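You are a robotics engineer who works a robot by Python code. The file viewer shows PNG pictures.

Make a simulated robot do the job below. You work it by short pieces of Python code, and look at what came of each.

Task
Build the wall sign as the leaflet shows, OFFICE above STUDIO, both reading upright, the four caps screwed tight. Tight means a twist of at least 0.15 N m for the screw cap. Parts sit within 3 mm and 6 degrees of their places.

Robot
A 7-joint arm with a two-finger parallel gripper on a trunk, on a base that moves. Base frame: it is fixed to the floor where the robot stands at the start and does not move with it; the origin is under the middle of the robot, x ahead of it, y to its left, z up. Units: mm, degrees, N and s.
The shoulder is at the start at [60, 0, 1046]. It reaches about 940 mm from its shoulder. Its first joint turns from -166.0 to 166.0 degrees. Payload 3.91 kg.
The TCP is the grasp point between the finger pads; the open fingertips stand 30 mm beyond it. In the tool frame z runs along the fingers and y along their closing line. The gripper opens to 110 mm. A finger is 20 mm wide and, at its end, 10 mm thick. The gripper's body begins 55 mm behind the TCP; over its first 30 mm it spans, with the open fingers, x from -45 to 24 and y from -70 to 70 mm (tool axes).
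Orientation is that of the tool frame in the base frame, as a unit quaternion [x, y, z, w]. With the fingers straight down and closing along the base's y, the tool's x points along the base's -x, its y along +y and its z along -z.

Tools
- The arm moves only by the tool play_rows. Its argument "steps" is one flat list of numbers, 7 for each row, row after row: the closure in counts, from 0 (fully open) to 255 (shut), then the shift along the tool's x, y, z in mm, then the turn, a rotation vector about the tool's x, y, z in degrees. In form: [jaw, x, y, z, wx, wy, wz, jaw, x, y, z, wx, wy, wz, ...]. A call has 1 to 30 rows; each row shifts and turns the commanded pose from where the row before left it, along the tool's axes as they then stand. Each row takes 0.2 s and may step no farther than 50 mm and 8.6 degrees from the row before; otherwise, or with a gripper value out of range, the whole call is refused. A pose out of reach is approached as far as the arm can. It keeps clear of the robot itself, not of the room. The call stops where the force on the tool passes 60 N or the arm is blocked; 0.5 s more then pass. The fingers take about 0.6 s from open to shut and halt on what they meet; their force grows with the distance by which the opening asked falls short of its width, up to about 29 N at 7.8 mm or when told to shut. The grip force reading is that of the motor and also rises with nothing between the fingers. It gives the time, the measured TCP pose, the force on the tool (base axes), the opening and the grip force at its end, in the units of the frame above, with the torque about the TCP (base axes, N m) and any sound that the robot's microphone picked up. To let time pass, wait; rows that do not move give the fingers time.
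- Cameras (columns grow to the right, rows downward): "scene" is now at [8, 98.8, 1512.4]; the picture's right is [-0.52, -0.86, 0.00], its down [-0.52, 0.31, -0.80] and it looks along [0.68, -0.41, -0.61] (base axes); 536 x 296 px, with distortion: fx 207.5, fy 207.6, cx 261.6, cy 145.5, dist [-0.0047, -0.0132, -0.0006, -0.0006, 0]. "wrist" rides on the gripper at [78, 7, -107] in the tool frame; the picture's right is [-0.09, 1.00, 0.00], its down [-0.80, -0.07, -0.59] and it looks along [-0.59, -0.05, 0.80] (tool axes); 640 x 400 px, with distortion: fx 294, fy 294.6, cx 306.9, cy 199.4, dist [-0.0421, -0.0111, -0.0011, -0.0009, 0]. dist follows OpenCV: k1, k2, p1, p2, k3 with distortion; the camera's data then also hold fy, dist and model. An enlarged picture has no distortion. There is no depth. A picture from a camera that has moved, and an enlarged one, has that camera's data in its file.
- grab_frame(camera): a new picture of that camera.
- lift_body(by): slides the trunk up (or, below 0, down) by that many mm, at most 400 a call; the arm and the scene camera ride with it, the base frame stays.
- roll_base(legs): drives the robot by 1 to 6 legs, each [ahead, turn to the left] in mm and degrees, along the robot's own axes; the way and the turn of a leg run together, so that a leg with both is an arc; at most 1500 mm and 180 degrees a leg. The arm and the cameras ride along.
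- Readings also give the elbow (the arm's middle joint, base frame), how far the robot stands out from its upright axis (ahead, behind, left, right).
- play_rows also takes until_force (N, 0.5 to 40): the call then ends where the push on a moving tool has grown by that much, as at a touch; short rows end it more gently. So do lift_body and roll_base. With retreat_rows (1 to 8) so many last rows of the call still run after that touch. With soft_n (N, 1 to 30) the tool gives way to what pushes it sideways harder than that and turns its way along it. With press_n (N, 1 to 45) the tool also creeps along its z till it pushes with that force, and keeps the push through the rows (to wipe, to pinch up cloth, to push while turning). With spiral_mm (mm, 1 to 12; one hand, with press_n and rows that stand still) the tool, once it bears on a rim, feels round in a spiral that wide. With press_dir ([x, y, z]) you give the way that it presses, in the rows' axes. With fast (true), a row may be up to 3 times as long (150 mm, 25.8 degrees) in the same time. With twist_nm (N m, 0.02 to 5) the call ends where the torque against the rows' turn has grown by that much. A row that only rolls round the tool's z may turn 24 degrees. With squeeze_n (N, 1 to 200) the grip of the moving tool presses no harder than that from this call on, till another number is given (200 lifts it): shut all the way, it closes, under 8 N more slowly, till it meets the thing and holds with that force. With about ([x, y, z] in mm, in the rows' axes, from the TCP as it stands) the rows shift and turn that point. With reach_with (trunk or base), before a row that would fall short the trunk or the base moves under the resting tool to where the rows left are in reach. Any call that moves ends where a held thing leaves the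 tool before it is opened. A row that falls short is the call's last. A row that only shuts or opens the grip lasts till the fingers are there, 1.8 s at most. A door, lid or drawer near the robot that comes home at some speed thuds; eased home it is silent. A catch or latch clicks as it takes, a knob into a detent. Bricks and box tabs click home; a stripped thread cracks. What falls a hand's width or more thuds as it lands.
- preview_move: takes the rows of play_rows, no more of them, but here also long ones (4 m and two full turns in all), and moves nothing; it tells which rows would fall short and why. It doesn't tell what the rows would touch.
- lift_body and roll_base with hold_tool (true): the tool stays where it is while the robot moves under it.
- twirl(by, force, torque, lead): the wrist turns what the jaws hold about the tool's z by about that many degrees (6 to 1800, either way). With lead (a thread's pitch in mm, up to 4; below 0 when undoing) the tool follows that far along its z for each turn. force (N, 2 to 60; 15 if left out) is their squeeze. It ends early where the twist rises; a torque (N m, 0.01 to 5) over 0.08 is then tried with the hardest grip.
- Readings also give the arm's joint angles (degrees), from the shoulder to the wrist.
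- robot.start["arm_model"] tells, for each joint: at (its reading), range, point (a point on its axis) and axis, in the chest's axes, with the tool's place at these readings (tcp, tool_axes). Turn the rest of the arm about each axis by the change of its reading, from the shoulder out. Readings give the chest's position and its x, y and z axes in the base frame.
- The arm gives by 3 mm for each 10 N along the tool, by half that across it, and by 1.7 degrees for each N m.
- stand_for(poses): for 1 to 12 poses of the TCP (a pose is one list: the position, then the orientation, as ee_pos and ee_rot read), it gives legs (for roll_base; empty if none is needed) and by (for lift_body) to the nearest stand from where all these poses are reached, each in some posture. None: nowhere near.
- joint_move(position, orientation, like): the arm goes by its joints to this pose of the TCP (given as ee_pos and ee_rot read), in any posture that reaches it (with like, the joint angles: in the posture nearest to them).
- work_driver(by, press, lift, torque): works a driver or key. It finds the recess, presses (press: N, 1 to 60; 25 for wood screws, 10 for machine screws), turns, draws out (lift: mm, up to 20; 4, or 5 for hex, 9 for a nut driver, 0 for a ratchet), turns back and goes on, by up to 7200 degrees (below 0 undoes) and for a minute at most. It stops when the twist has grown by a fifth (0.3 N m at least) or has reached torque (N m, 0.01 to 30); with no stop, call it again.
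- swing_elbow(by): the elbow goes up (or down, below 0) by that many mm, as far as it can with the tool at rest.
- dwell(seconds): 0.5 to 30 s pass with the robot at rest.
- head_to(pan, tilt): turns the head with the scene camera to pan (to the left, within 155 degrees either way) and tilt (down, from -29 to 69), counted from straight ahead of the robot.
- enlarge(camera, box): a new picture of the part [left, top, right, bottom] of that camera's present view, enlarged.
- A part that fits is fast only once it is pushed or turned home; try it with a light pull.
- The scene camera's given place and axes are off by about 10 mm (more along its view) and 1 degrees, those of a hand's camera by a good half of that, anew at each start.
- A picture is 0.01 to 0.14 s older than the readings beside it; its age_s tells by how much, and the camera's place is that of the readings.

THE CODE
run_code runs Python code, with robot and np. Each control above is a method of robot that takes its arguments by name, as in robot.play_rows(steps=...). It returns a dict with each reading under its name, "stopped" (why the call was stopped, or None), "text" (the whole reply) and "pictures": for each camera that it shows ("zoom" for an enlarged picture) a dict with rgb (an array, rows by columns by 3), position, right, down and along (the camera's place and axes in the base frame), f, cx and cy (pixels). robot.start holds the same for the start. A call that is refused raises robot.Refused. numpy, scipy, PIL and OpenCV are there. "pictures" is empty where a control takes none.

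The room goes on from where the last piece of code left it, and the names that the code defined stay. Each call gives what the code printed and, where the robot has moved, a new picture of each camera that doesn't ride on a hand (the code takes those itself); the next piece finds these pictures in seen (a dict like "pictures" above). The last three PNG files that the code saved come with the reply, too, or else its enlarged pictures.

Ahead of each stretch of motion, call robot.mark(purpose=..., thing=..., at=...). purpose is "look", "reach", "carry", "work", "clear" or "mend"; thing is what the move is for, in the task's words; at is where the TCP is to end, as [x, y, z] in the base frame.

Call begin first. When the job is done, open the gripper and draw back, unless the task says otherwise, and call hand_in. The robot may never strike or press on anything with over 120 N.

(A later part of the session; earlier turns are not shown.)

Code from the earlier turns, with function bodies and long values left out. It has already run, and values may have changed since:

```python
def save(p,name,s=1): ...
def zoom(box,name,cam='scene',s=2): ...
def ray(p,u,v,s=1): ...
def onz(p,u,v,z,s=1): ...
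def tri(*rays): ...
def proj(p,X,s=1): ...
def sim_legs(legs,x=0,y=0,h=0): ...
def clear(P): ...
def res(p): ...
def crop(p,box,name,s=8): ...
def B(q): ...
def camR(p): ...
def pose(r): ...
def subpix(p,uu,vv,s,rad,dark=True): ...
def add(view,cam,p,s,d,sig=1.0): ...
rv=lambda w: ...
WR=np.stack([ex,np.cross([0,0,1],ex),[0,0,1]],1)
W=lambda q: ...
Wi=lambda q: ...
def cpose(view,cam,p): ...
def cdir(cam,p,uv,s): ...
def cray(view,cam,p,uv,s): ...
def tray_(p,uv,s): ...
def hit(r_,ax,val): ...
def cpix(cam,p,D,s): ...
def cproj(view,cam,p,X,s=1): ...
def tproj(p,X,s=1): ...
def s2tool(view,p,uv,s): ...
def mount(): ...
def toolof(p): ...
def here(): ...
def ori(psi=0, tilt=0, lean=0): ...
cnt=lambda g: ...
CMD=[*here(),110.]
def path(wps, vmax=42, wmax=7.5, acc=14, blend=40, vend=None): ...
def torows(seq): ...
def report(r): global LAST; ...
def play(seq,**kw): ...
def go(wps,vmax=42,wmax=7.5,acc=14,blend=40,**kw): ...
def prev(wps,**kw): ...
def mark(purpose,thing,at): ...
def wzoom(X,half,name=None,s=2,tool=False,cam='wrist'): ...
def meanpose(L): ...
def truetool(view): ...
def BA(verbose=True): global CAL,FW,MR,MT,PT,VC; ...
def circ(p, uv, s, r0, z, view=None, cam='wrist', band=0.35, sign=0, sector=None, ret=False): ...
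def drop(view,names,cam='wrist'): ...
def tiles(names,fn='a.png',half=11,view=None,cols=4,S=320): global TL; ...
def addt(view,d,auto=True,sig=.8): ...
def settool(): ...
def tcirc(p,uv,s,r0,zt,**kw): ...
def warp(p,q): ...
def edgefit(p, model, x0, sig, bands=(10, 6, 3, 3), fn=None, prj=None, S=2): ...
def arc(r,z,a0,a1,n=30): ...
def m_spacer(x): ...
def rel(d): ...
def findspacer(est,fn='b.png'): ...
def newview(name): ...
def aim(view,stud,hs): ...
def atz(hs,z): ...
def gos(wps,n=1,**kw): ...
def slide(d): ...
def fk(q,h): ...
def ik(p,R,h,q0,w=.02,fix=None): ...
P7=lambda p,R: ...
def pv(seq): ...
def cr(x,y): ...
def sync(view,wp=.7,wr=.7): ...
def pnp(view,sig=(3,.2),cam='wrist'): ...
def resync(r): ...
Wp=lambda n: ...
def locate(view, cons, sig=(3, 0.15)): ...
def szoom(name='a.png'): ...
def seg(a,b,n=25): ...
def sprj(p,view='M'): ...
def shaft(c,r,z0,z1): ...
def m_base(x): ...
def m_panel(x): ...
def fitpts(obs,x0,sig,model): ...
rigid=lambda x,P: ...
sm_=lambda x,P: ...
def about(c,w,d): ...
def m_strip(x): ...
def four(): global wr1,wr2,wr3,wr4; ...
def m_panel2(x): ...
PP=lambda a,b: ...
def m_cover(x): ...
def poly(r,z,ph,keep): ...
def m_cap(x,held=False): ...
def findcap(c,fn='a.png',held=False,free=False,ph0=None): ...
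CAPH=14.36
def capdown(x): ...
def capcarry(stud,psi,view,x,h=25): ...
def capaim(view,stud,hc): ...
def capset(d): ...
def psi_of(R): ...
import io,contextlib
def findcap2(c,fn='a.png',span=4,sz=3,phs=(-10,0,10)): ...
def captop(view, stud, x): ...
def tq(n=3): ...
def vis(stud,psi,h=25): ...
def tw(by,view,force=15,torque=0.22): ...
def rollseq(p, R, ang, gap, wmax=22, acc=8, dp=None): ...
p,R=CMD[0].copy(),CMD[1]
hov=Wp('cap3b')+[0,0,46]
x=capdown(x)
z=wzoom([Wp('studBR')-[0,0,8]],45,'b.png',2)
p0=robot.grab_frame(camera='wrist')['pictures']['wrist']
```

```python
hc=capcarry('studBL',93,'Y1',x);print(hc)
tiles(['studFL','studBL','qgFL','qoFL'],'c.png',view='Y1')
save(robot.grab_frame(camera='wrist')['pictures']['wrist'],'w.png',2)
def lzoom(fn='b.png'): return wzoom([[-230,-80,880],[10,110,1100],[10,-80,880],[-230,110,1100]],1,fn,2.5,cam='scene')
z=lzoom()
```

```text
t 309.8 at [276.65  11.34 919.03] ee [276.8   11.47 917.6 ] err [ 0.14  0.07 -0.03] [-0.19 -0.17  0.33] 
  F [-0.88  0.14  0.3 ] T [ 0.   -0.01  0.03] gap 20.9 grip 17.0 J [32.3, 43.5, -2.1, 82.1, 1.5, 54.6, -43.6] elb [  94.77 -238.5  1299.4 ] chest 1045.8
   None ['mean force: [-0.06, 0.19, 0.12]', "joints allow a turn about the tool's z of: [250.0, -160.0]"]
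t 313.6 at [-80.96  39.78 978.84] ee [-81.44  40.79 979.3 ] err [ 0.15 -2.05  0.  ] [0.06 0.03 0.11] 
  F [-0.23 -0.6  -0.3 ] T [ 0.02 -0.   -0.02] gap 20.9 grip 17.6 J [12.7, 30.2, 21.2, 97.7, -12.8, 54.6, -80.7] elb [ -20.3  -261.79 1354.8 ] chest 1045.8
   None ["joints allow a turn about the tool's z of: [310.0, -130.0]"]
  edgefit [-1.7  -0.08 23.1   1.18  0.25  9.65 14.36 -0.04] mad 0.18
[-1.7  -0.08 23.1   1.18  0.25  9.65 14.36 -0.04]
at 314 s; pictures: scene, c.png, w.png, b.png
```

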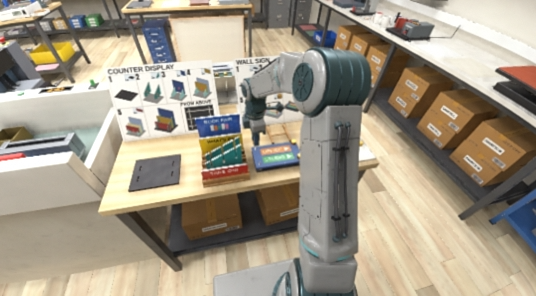

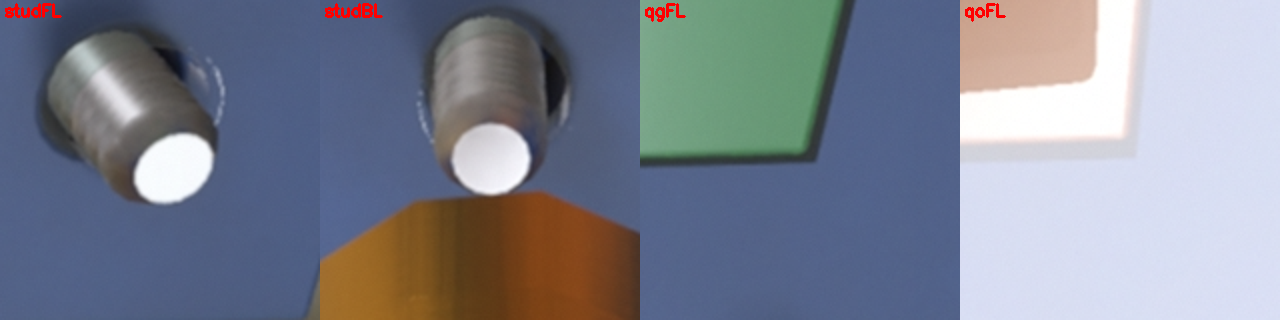

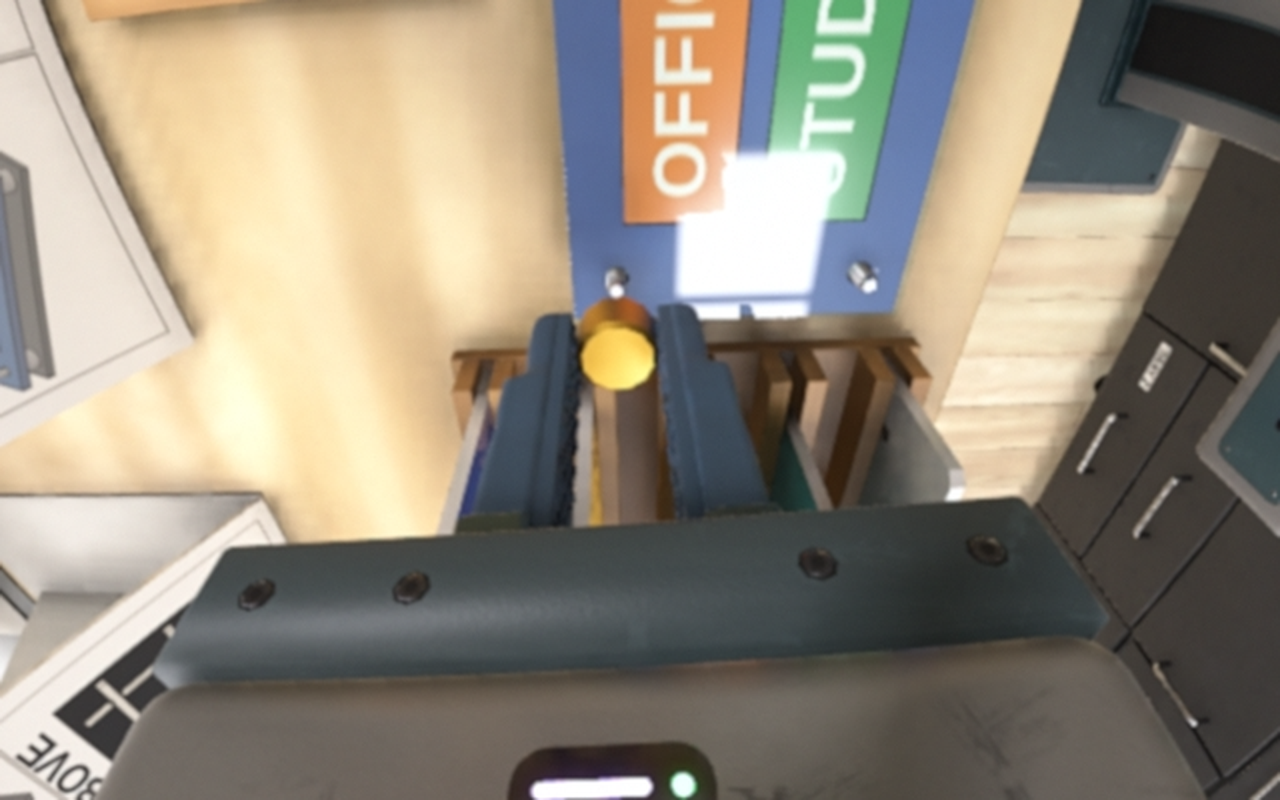

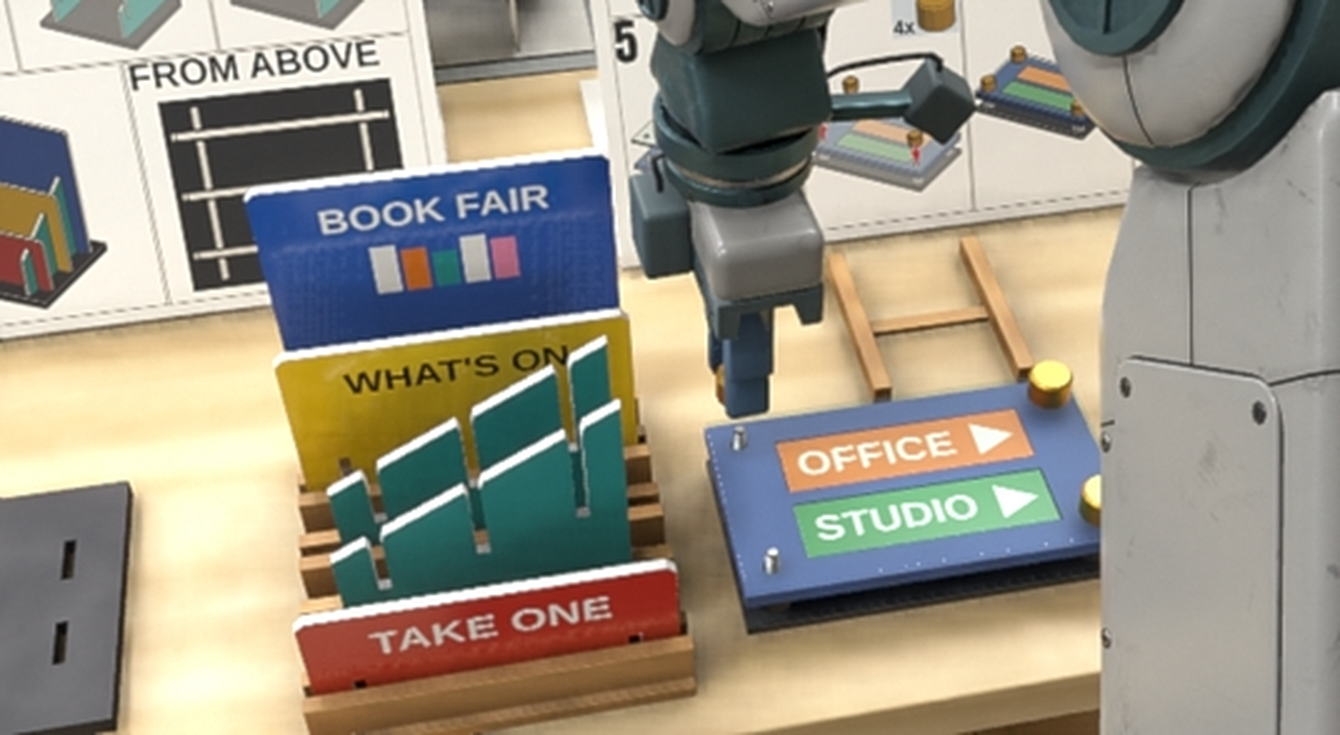

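```python
addt('Y1',{'studFL':(174,168),'studBL':(491,159)});addt('Y1',{'qgFL':(817,161),'qoFL':(1136,157)},auto=False,sig=2)
t,Rt=pnp('Y1')
hc=np.array([-1.0,-0.04,21.9,0.3,0,9.5,CAPH,0])
d=capaim('Y1','studBL',hc)
pts={'studFL':Wp('studFL'),'studBL':Wp('studBL'),'bodyL':t+Rt@[-24,53,-56],'bodyR':t+Rt@[24,53,-56]}
for n,P in pts.items(): print(n,cproj(None,'scene',z,P,2.5))
p0=robot.grab_frame(camera='wrist')['pictures']['wrist']
for n,uv,X in [('book',(447,525),-131),('yel',(581,520),-131),('teal2',(827,505),-145),('red',(957,470),-131)]: print(n,hit(cray('Y1','wrist',p0,uv,2),0,X))
for n,uv,Y in [('book',(609,156),92),('yel',(629,318),53),('teal1',(607,337),14),('teal2',(621,400),-26),('red',(676,568),-66)]:
    P=hit(cray(None,'scene',z,uv,2.5),1,Y);print(n,P,np.linalg.norm((P-Wp('studBL'))[:2]),np.linalg.norm((P-Wp('studFL'))[:2]))
```

```text
circ [642 414] [641.16 414.16] r 2.04 mad 0.01 [-82.43 -40.36 917.8 ]
  circ [655 409] [654.71 408.81] r 2.04 mad 0.01 [-81.9   39.85 917.76]
  pnp [-0.19  0.54 -0.54] [0.11 0.05 0.28] {'studFL': [0.5, -1.0], 'studBL': [-0.1, 0.0], 'qgFL': [-0.5, 1.3], 'qoFL': [-0.4, 1.3]}
  true [-81.42  41.65 978.45] true-cmd [-0.31 -0.18 -0.38] [0.12 0.1  0.35]
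cap to stud [  0.18   0.06 -24.44]
studFL [[771.4 551.7]]
studBL [[737.57 429.27]]
bodyL [[714.84 334.97]]
bodyR [[824.3  315.45]]
book [-131.     93.9   968.56]
yel [-131.     54.09  967.66]
teal2 [-145.    -26.32  951.54]
red [-131.    -66.06  951.22]
book [-130.51   92.   1054.34] 69.66966456009634 138.88895159532532
yel [-130.66   53.    990.51] 49.71878087997567 103.28095889467717
teal1 [-144.91   14.   1016.7 ] 68.55980937077811 81.56444753810726
teal2 [-144.75  -26.   1017.22] 92.20216207851688 63.657447770338926
red [-130.48  -66.    951.17] 118.07717541072006 55.61816953506987
at 314 s; pictures: none, as the robot has not moved
```

```python
sync('Y1',1,.5);d[:2]=0
q0=capset(d)
newview('Y2')
h2=findcap([hc[0],0,hc[2]],held=True,ph0=0)
tiles(['studFL','qgFL','qgBL','qoFL'],'c.png',view='Y2');z=lzoom()
```

```text
t 316.2 at [-81.96  42.54 952.69] ee [-82.52  40.25 951.8 ] err [-0.54  0.89  6.67] [-0.06  0.09 -0.06] 
  F [-0.41  0.29  0.3 ] T [0.03 0.02 0.03] gap 20.9 grip 16.6 J [12.2, 32.3, 20.5, 99.1, -13.8, 51.1, -79.8] elb [ -24.36 -250.07 1348.5 ] chest 1045.8
   stopped in row 11: the force on the tool changed by as much as was asked; the commanded pose now lies on the row's line, as far along as the tool got ["joints allow a turn about the tool's z of: [310.0, -130.0]", "stopped in row 11: the force on the tool changed by as much as was asked; the commanded pose now lies on the row's line, as far along as the tool got"]
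  resynced
sank below the stud tip by about 1.3286400059320158
  edgefit [-1.1  -0.05 22.75  1.29  1.35  9.61 14.36  0.01] mad 0.17
at 316 s; pictures: scene, a.png, c.png, b.png
```

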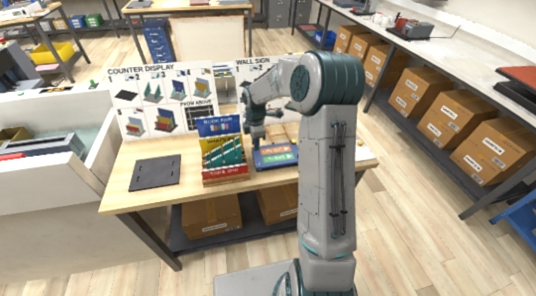

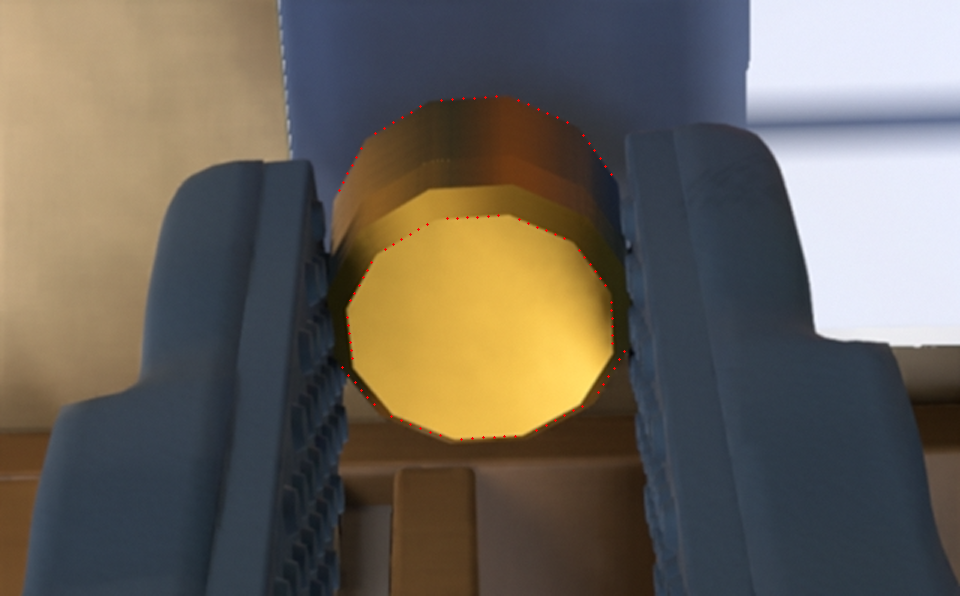

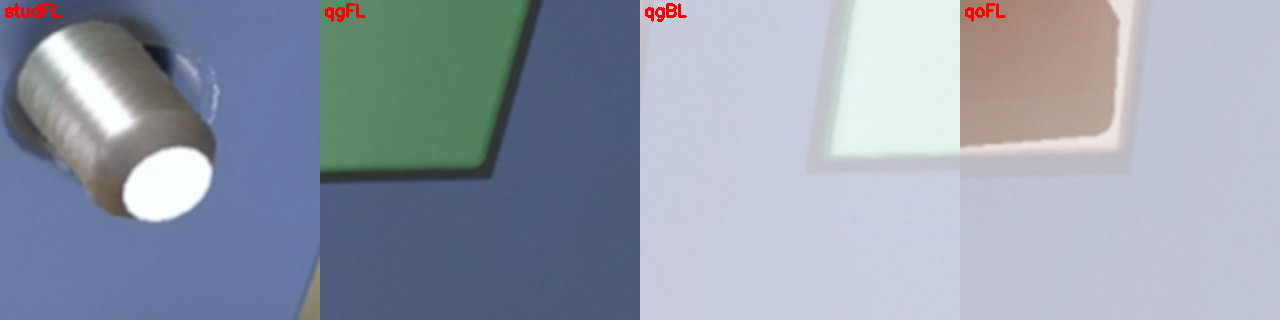

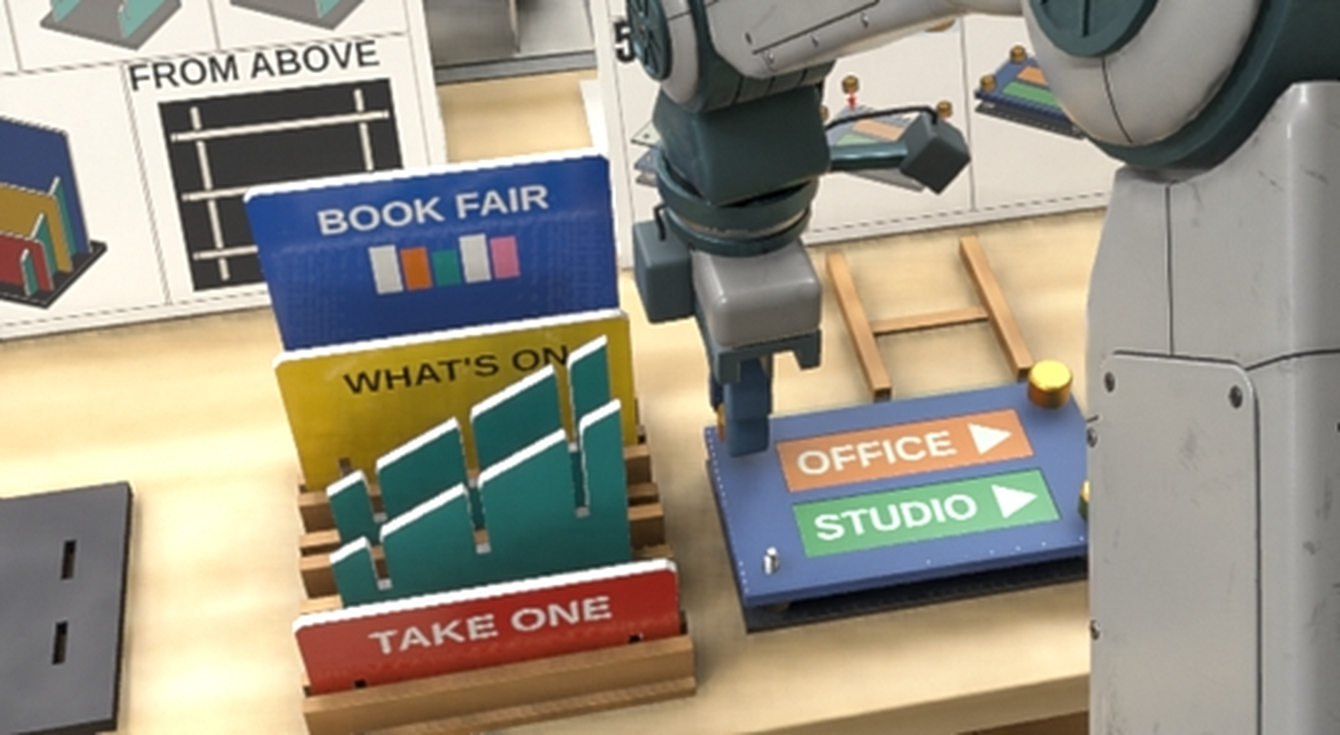

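```python
def turnseq(p,R,ang,c=(0,0),dz=None,wmax=22,acc=8):
    seq=rollseq(p,R,ang,0,wmax,acc);c=np.array([c[0],c[1],0.]);dz=ang/360 if dz is None else dz;n=len(seq)
    return [(p+R@c-Q@c-[0,0,dz*(i+1)/n],Q,0) for i,(q,Q,g) in enumerate(seq)]
mark('work','screw cap',CMD[0]-[0,0,4])
p,R=CMD[0].copy(),CMD[1]
try:
    r=play(turnseq(p,R,psi_of(R)+50,c=(-.7,0),dz=.8,wmax=18),twist_nm=0.12)
except robot.Refused as e: print(e)
print(psi_of(CMD[1]))
h2=findcap([hc[0],0,hc[2]],held=True,ph0=0);z=lzoom()
save(robot.grab_frame(camera='wrist')['pictures']['wrist'],'w.png',2)
```

```text
t 318.7 at [-81.95  40.41 951.31] ee [-82.59  40.12 951.4 ] err [ 0.71 -0.75 -0.58] [-0.06 -0.33 -0.31] 
  F [2.58 1.12 0.  ] T [ 0.03 -0.04  0.04] gap 20.9 grip 16.9 J [-13.1, 31.4, -13.3, 99.2, 8.6, 50.3, 45.6] elb [-100.21 -253.32 1351.  ] chest 1045.8
   None ["joints allow a turn about the tool's z of: [170.0, -270.0]"]
-50.00002529666741
  edgefit [-0.39 -0.02 21.55  0.33  1.15  9.51 14.36 -0.02] mad 0.18
at 319 s; pictures: scene, a.png, b.png, w.png
```

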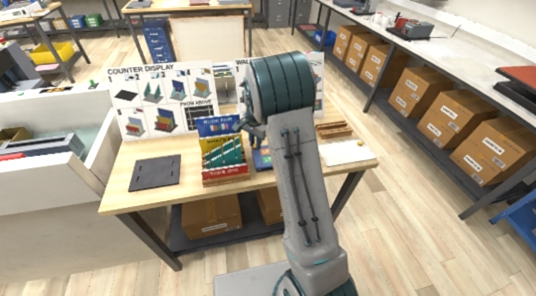

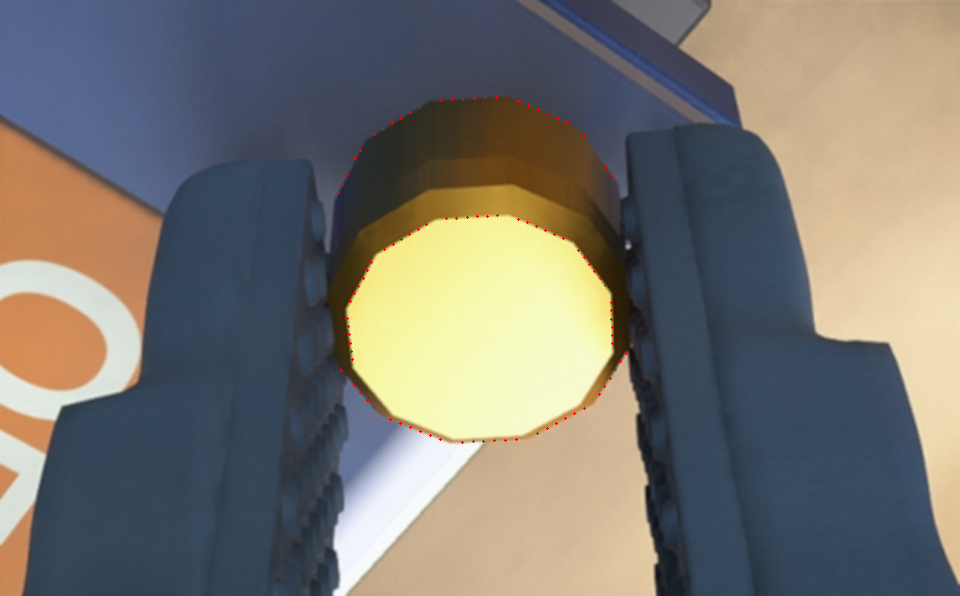

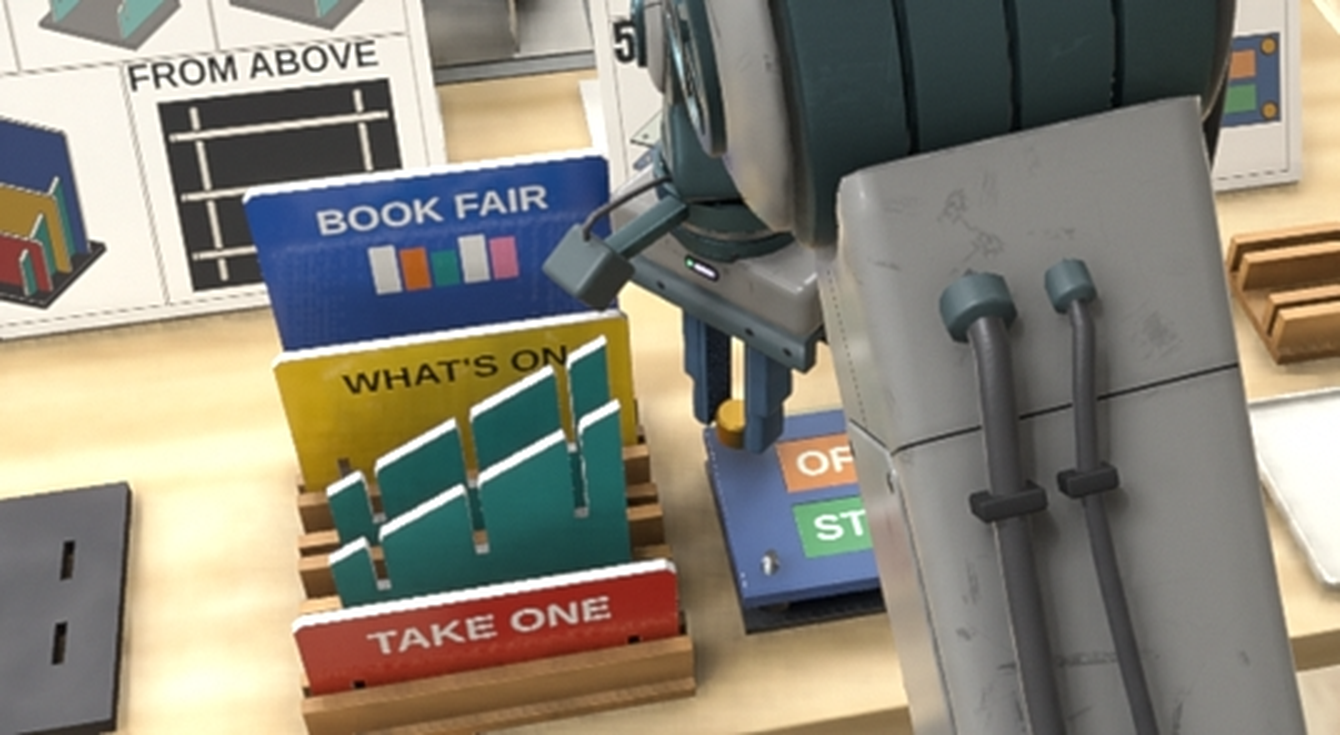

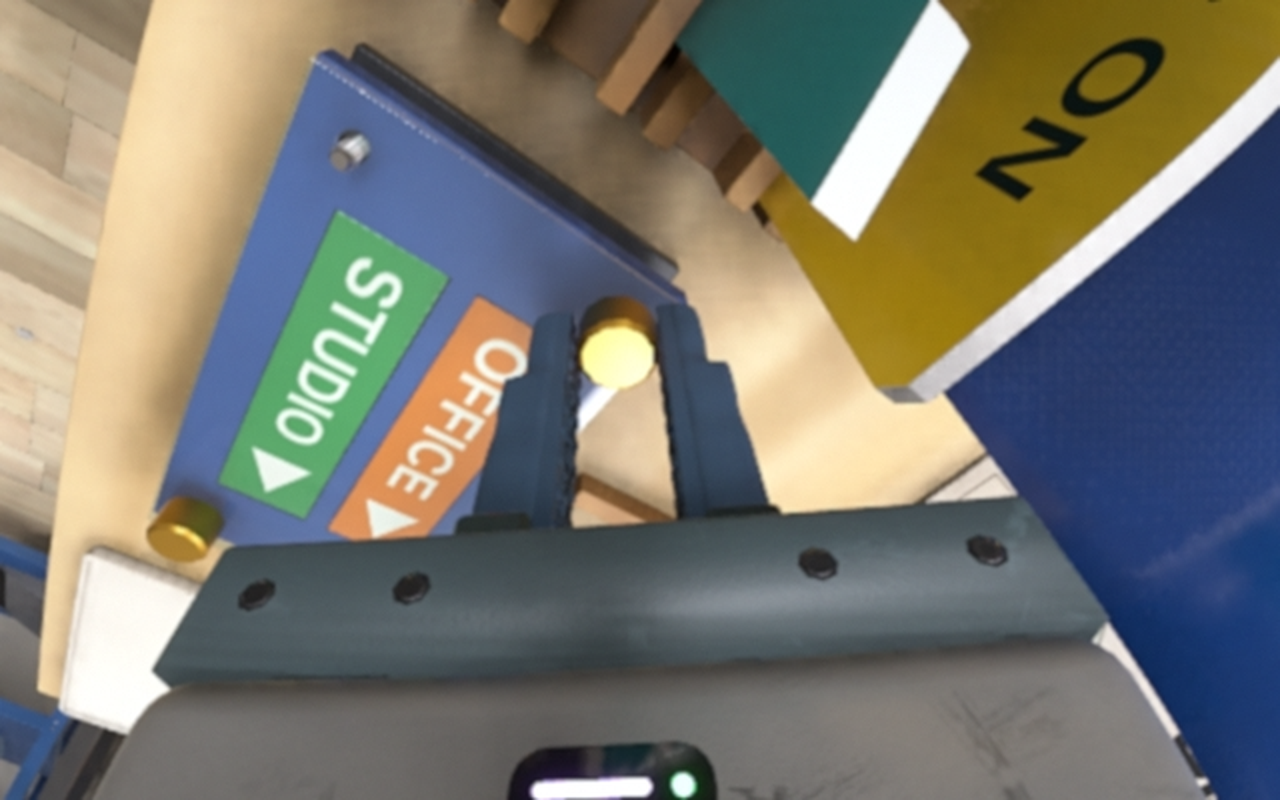

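```python
def quiet(f,*a,**k):
    with contextlib.redirect_stdout(io.StringIO()): return f(*a,**k)
def stroke(hi,lo,dp=(0,0,0),tw=0.13,sq=20,wmax=22,z0=21.8):
    global TOT
    p,R=CMD[0].copy(),CMD[1];back=(hi-psi_of(R))%360
    seq=rollseq(p,R,-back,30,dp=dp);r=quiet(play,[(p,R,30)]+seq);assert not r['stopped'],r['text']
    x=quiet(findcap2,[0,0,z0],span=3,sz=.5);assert np.hypot(x[0],x[1])<2.6,x
    p,R=CMD[0].copy(),CMD[1];off=R@[x[0],x[1],0];ang=(x[4]-psi_of(R))%30
    r=quiet(play,[(p,R,0)]+turnseq(p,R,hi-lo,c=(.7*x[0],.5*x[1]),wmax=wmax),twist_nm=tw,squeeze_n=sq)
    if r['stopped']: resync(r)
    TOT+=hi-psi_of(CMD[1])
    h=quiet(findcap,[x[0],0,x[2]],held=True)
    print('t',r['clock'],'open',x[[0,1,2,4]].round(1),'ang',round(ang,1),'held',h[[0,2,4]].round(1),'tot',round(TOT),'z',round(CMD[0][2],1),W(r['ee_pos'])[2],'F',(np.array(r['wrist_force'])@WR).round(1),'Tz',r['ft_torque'][2],r['stopped'])
    return r
TOT=143
for i in range(2):
    r=stroke(145,-50)
    if r['stopped']: break
z=lzoom()
```

```text
t 325.3 open [ -0.2   0.6  21.3 -14. ] ang 21.0 held [-1.  22.4 14.3] tot 338 z 951.3 951.0 F [ 1.9 -0.9  0.1] Tz 0.03 None
t 331.9 open [-1.  -0.5 22.4 -0.3] ang 4.7 held [-0.8 21.5 -0.4] tot 533 z 950.8 951.5 F [ 3.1 -0.7 -0.2] Tz 0.01 None
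at 332 s; pictures: scene, a.png, b.png
```

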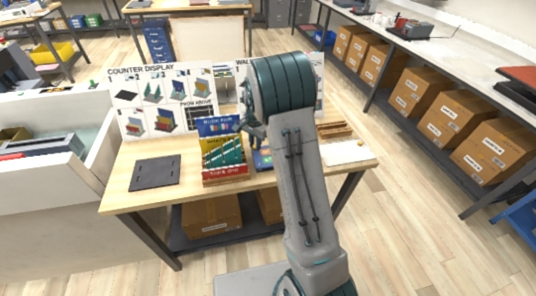

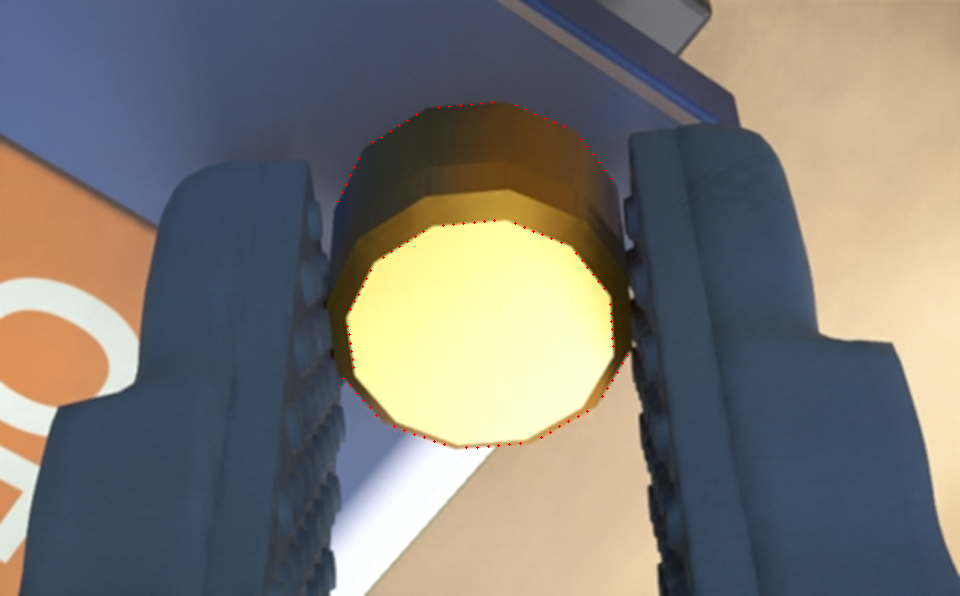

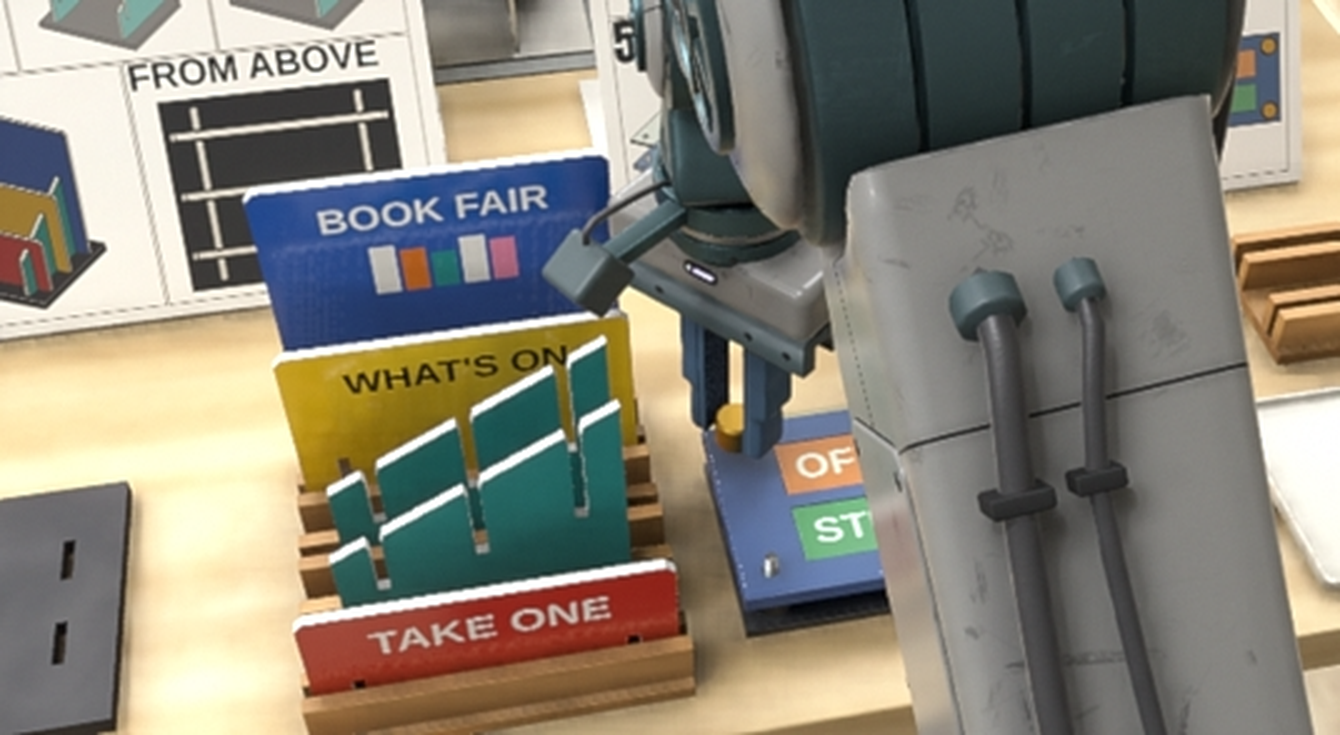

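```python
for i in range(4):
    r=stroke(145,-50,dp=(.3,0,0) if i==0 else (0,0,0))
    if r['stopped']: break
z=lzoom();print(CMD[0])
```

```text
t 338.9 open [ 0.5  0.7 22.  14.9] ang 19.9 held [ -0.7  23.6 -14.9] tot 728 z 950.3 950.3 F [-0.6 -1.1 -0.3] Tz 0.03 None
t 346.5 open [-1.4  0.4 23.3  0.1] ang 5.1 held [-0.8 22.1 -0.7] tot 923 z 949.7 950.4 F [ 0.1 -0.6 -2.3] Tz -0.01 None
t 353.3 open [-0.4 -0.3 24.8 14.5] ang 19.5 held [-1.  25.7 13.8] tot 1118 z 949.2 952.5 F [3.6 0.6 0.2] Tz 0.01 None
t 361.0 open [ 0.2  0.6 24.5 -0.2] ang 4.8 held [-0.  23.5 -0.6] tot 1313 z 948.6 952.7 F [ 2.2 -1.   0.3] Tz 0.03 None
[-83.42  37.74 948.64]
at 361 s; pictures: scene, a.png, b.png
```

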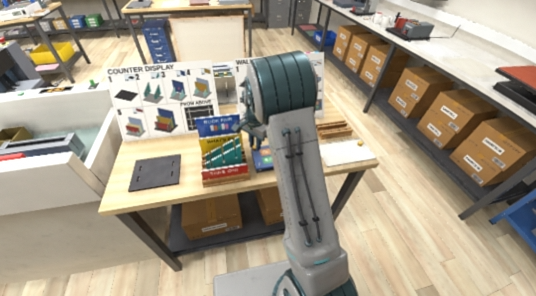

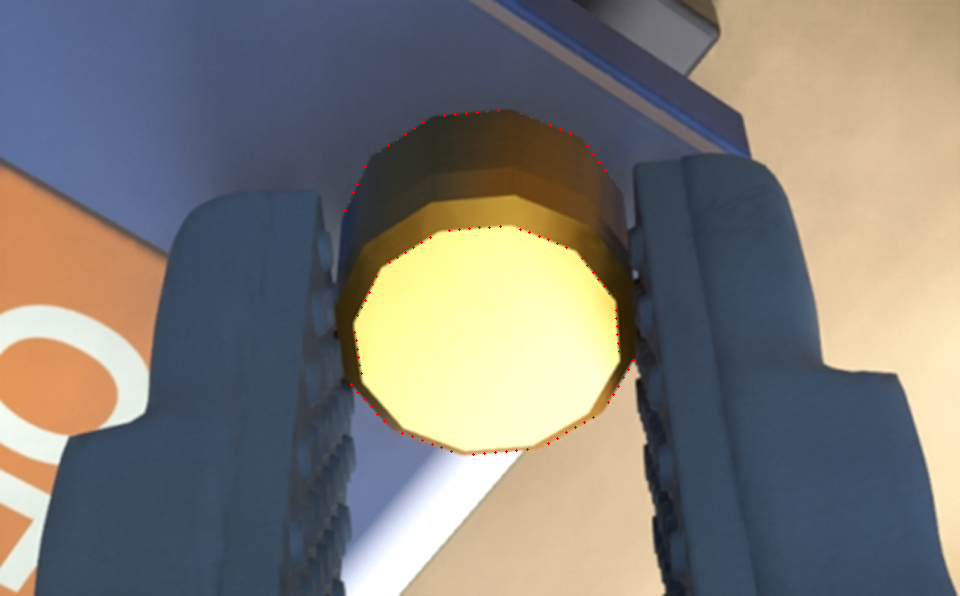

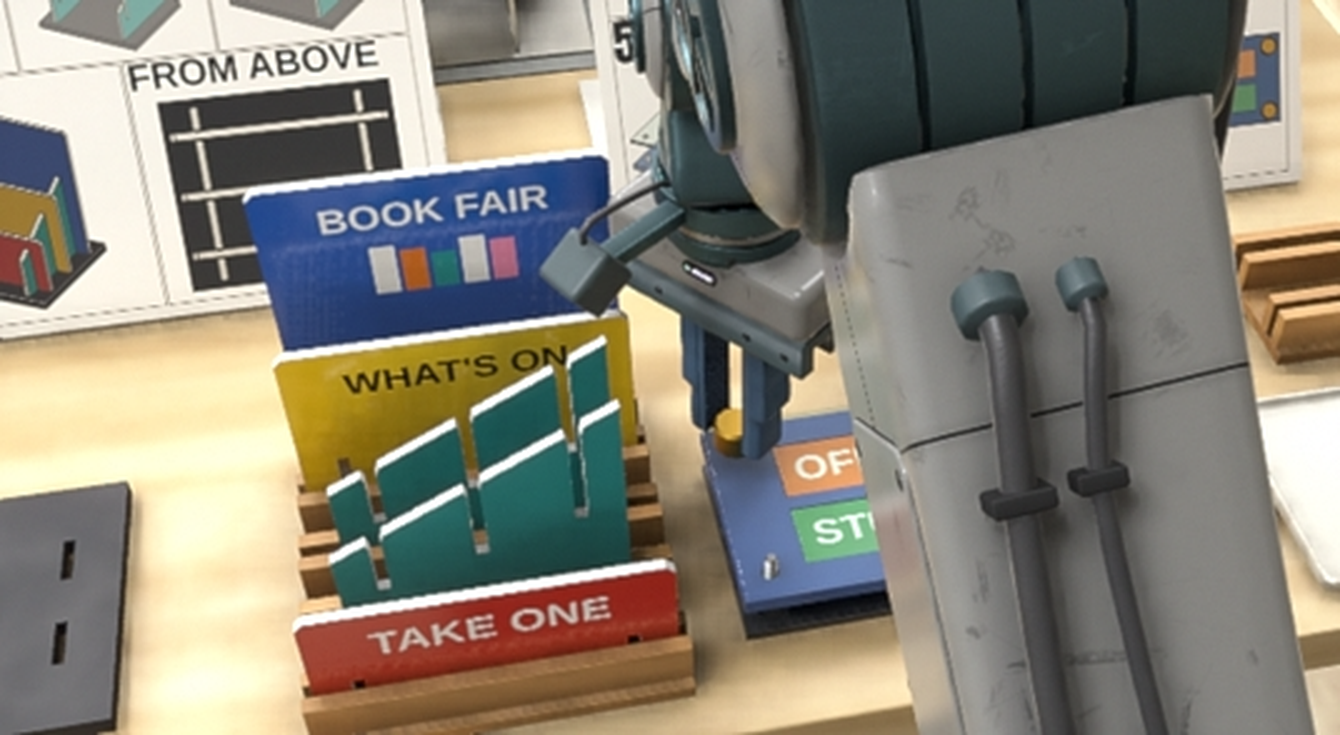

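```python
CMD[0][2]=951.4
r=stroke(145,-50,dp=(0.3,0.3,-2.5),tw=0.19,sq=200,wmax=12)
z=lzoom();print(CMD[0],psi_of(CMD[1]));print(r['text'])
```

```text
t 368.2 at [-82.71  39.24 948.37] ee [-83.98  38.54 948.  ] err [0.64 0.35 0.19] [-0.02  0.04  0.07] 
  F [ 0.59 -0.55 -0.2 ] T [-0.   -0.03 -0.15] gap 20.8 grip 29.1 J [-2.8, 30.9, 0.7, 99.8, -0.5, 49.4, -0.6] elb [ -71.14 -250.16 1351.4 ] chest 1045.9
   stopped in row 15: the torque grew by the amount asked; the commanded pose is now the measured one ["joints allow a turn about the tool's z of: [220.0, -220.0]", 'stopped in row 15: the torque grew by the amount asked; the commanded pose is now the measured one']
t 368.2 open [-0.3  0.  21.6 14.7] ang 19.7 held [-0.4 21.4 12.1] tot 1455 z 948.2 948.0 F [ 0.6 -0.5 -0.2] Tz -0.15 stopped in row 15: the torque grew by the amount asked; the commanded pose is now the measured one
[-83.34  38.89 948.19] 3.365453847395535
clock: 368.2
ee_pos: [903.5, -394.1, 948.0]
ee_rot: [0.788, 0.616, 0.0, -0.001]
wrist_force: [-0.4, 0.7, -0.2]
ft_torque: [0.01, 0.03, -0.15]
finger_gap: 20.8
gripper_force: 29.1
joint angles: [-2.8, 30.9, 0.7, 99.8, -0.5, 49.4, -0.6]
elbow: [976.9, -114.6, 1351.4]
joints allow a turn about the tool's z of: [220.0, -220.0]
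trunk travel left (down, up): [-491.0, 119.0]
robot x, y, heading: [1054.4, 160.5, -108.3]
stands out: [625.0, 252.0, 258.0, 258.0]
chest position: [1054.3, 164.4, 1045.9]
chest axes: [[-0.3111, -0.9504, -0.0001], [0.9504, -0.3111, -0.0001], [0.0, -0.0001, 1.0]]
head pan, tilt: [-11.9, 45.1]
stopped in row 15: the torque grew by the amount asked; the commanded pose is now the measured one
at 368 s; pictures: scene, a.png, b.png
```

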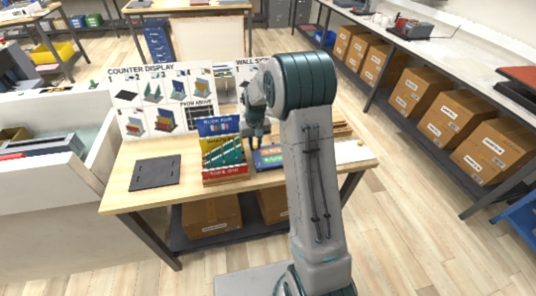

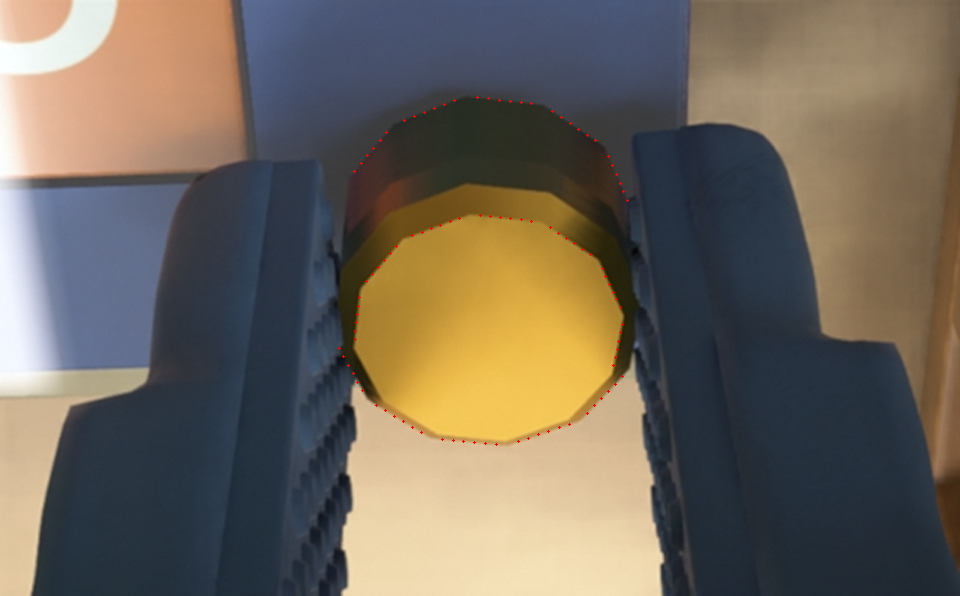

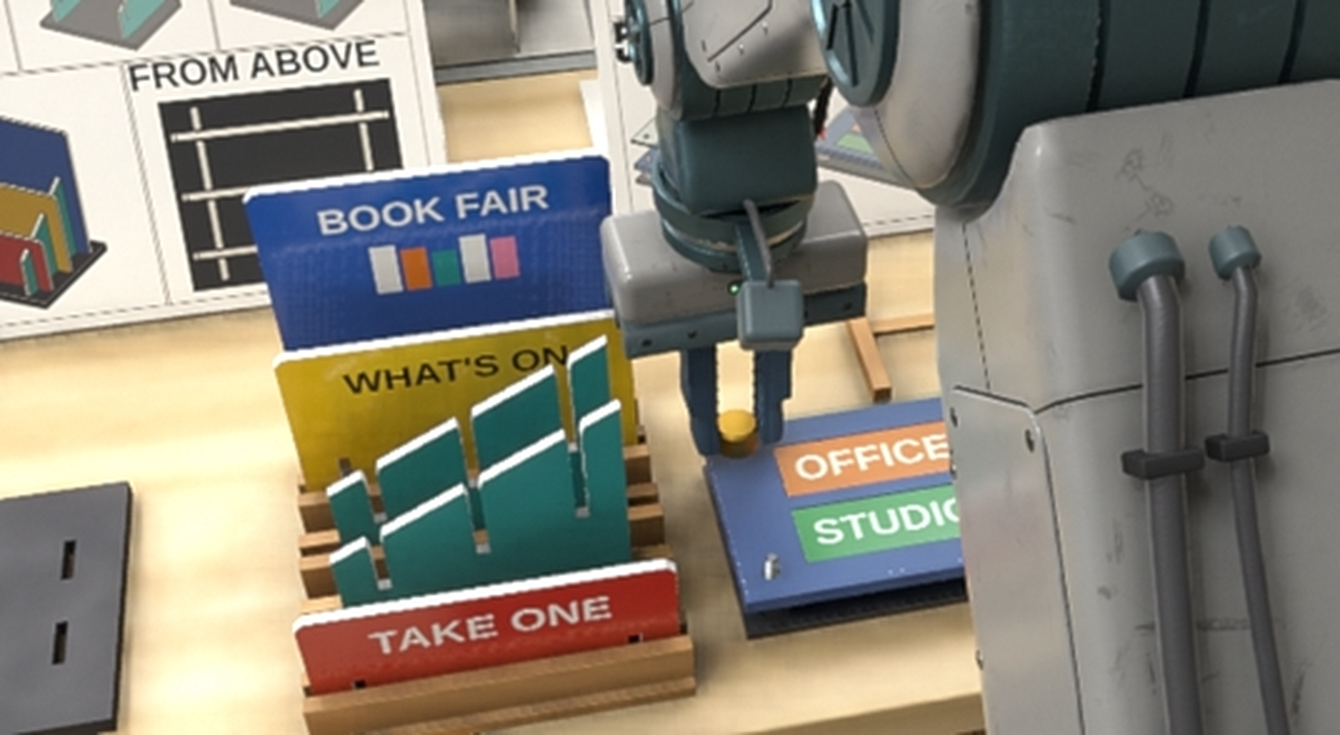

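```python
def finish(ang=36):
    h=quiet(findcap,[-.4,0,21.6],held=True);a0=h[4]-psi_of(here()[1])
    p,R=CMD[0].copy(),CMD[1]
    r=play(rollseq(p,R,ang,0,wmax=6,acc=6))
    h=quiet(findcap,[-.4,0,21.6],held=True);a1=h[4]-psi_of(here()[1]);print('cap angle',a0%30,a1%30,h)
finish();z=lzoom()
```

```text
t 370.0 at [-84.88  38.51 948.71] ee [-83.92  38.35 948.1 ] err [-1.54 -0.38  0.52] [-0.04 -0.11  0.46] 
  F [ 0.84 -0.68 -0.1 ] T [-0.01  0.03  0.1 ] gap 21.0 grip 29.0 J [-9.1, 31.1, -7.7, 99.8, 5.1, 49.6, 30.5] elb [ -89.89 -254.2  1352.9 ] chest 1045.8
   None ["joints allow a turn about the tool's z of: [180.0, -250.0]"]
cap angle 8.65117269976928 11.658897957457768 [-0.7  -0.03 21.74  0.22  9.49  9.51 14.36 -0.05]
at 370 s; pictures: scene, a.png, b.png
```

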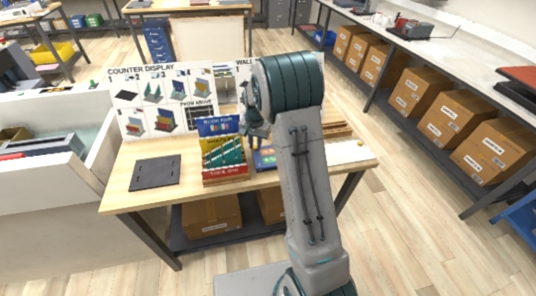

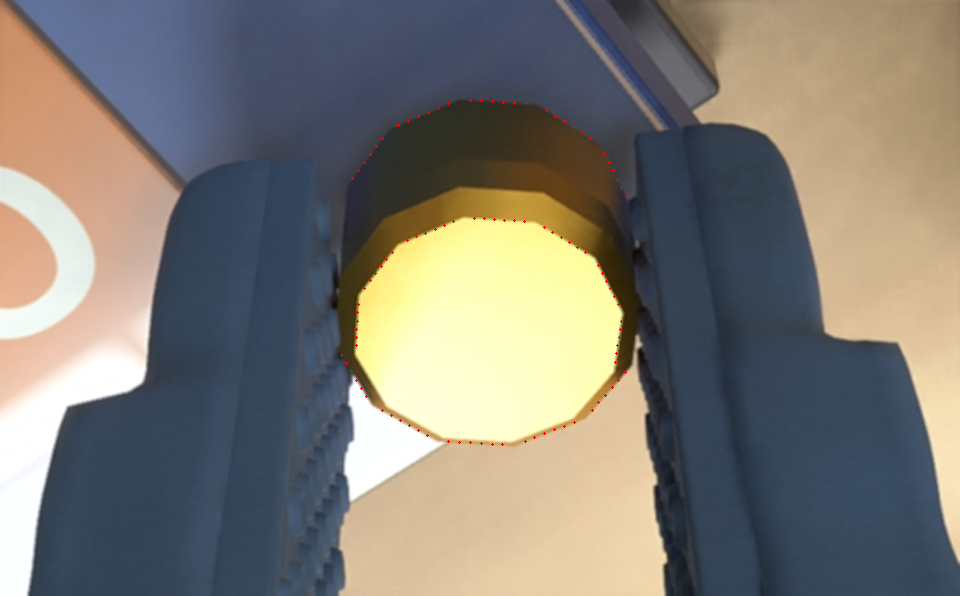

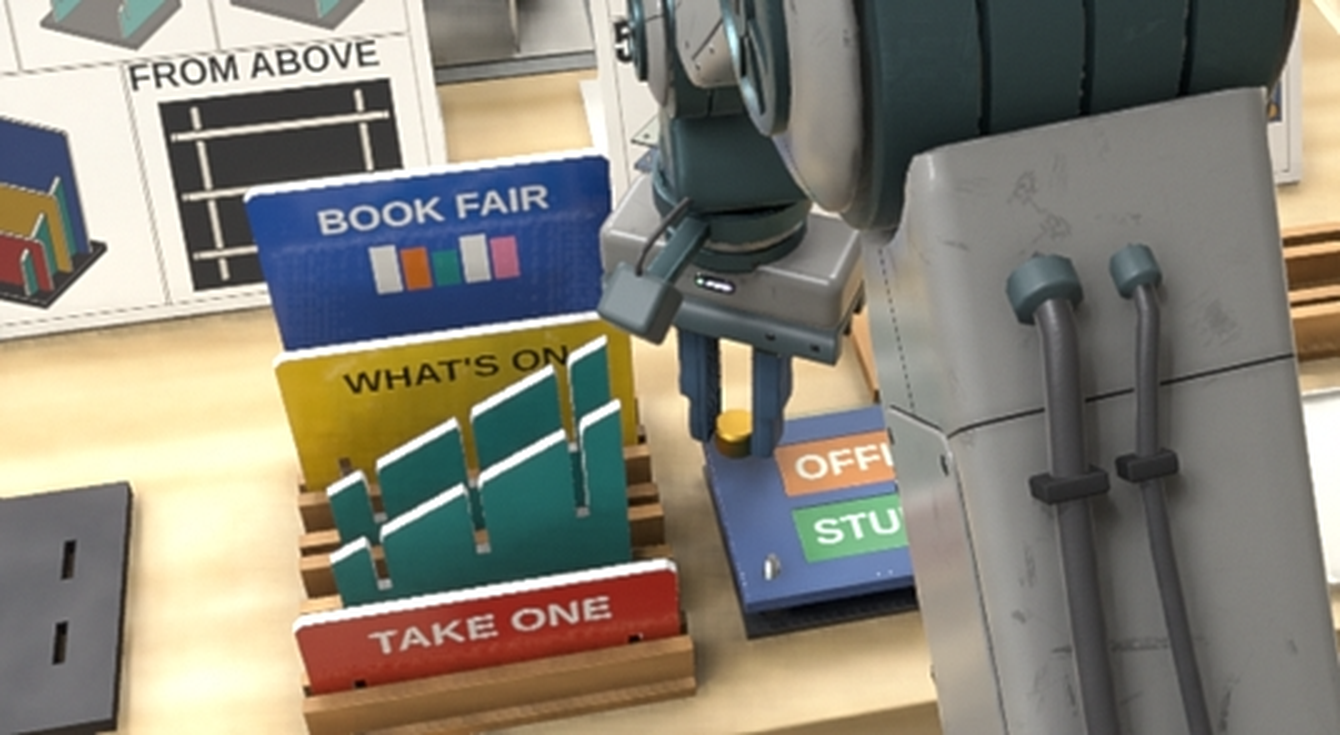

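```python
p,R=CMD[0].copy(),CMD[1]
mark('clear','screw cap',p+[0,0,30])
play([(p,R,32)])
hov=Wp('cap1b')+[0,0,46]
mark('reach','screw cap',hov-[0,0,24])
gos([(p+[0,0,44],R,32,24),(hov+[0,0,26],ori(90),32,22),(hov,ori(90),32)],acc=11)
x=findcap([0,0,45.5]);print(x)
save(robot.grab_frame(camera='wrist')['pictures']['wrist'],'w.png',2);szoom('b.png');
```

```text
t 370.5 at [-85.1   38.54 948.61] ee [-84.05  38.41 948.  ] err [-1.75 -0.35  0.42] [-0.04 -0.1   0.45] 
  F [ 0.47 -0.17  0.8 ] T [-0.02 -0.02  0.01] gap 32.0 grip 0.1 J [-9.1, 31.1, -7.7, 99.8, 5.1, 49.6, 30.5] elb [ -88.35 -250.06 1354.5 ] chest 1045.8
   None ['mean force: [0.35, 0.4, 0.15]', "joints allow a turn about the tool's z of: [180.0, -250.0]"]
t 375.2 at [375.89   5.98 941.25] ee [375.6    4.89 942.2 ] err [ 0.94  5.46 -0.22] [0.02 0.25 0.26] 
  F [ 0.93  0.39 -0.1 ] T [-0.    0.01  0.  ] gap 32.0 grip 0.0 J [48.5, 51.4, 14.1, 63.8, -11.9, 66.3, -125.9] elb [ 174.6  -266.58 1257.6 ] chest 1045.8
   None ["joints allow a turn about the tool's z of: [330.0, -60.0]"]
  resynced
  edgefit [-1.48  4.26 46.28  0.18 -1.73  9.5  14.36 -0.  ] mad 0.15
[-1.48  4.26 46.28  0.18 -1.73  9.5  14.36 -0.  ]
at 375 s; pictures: scene, a.png, w.png, b.png
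```

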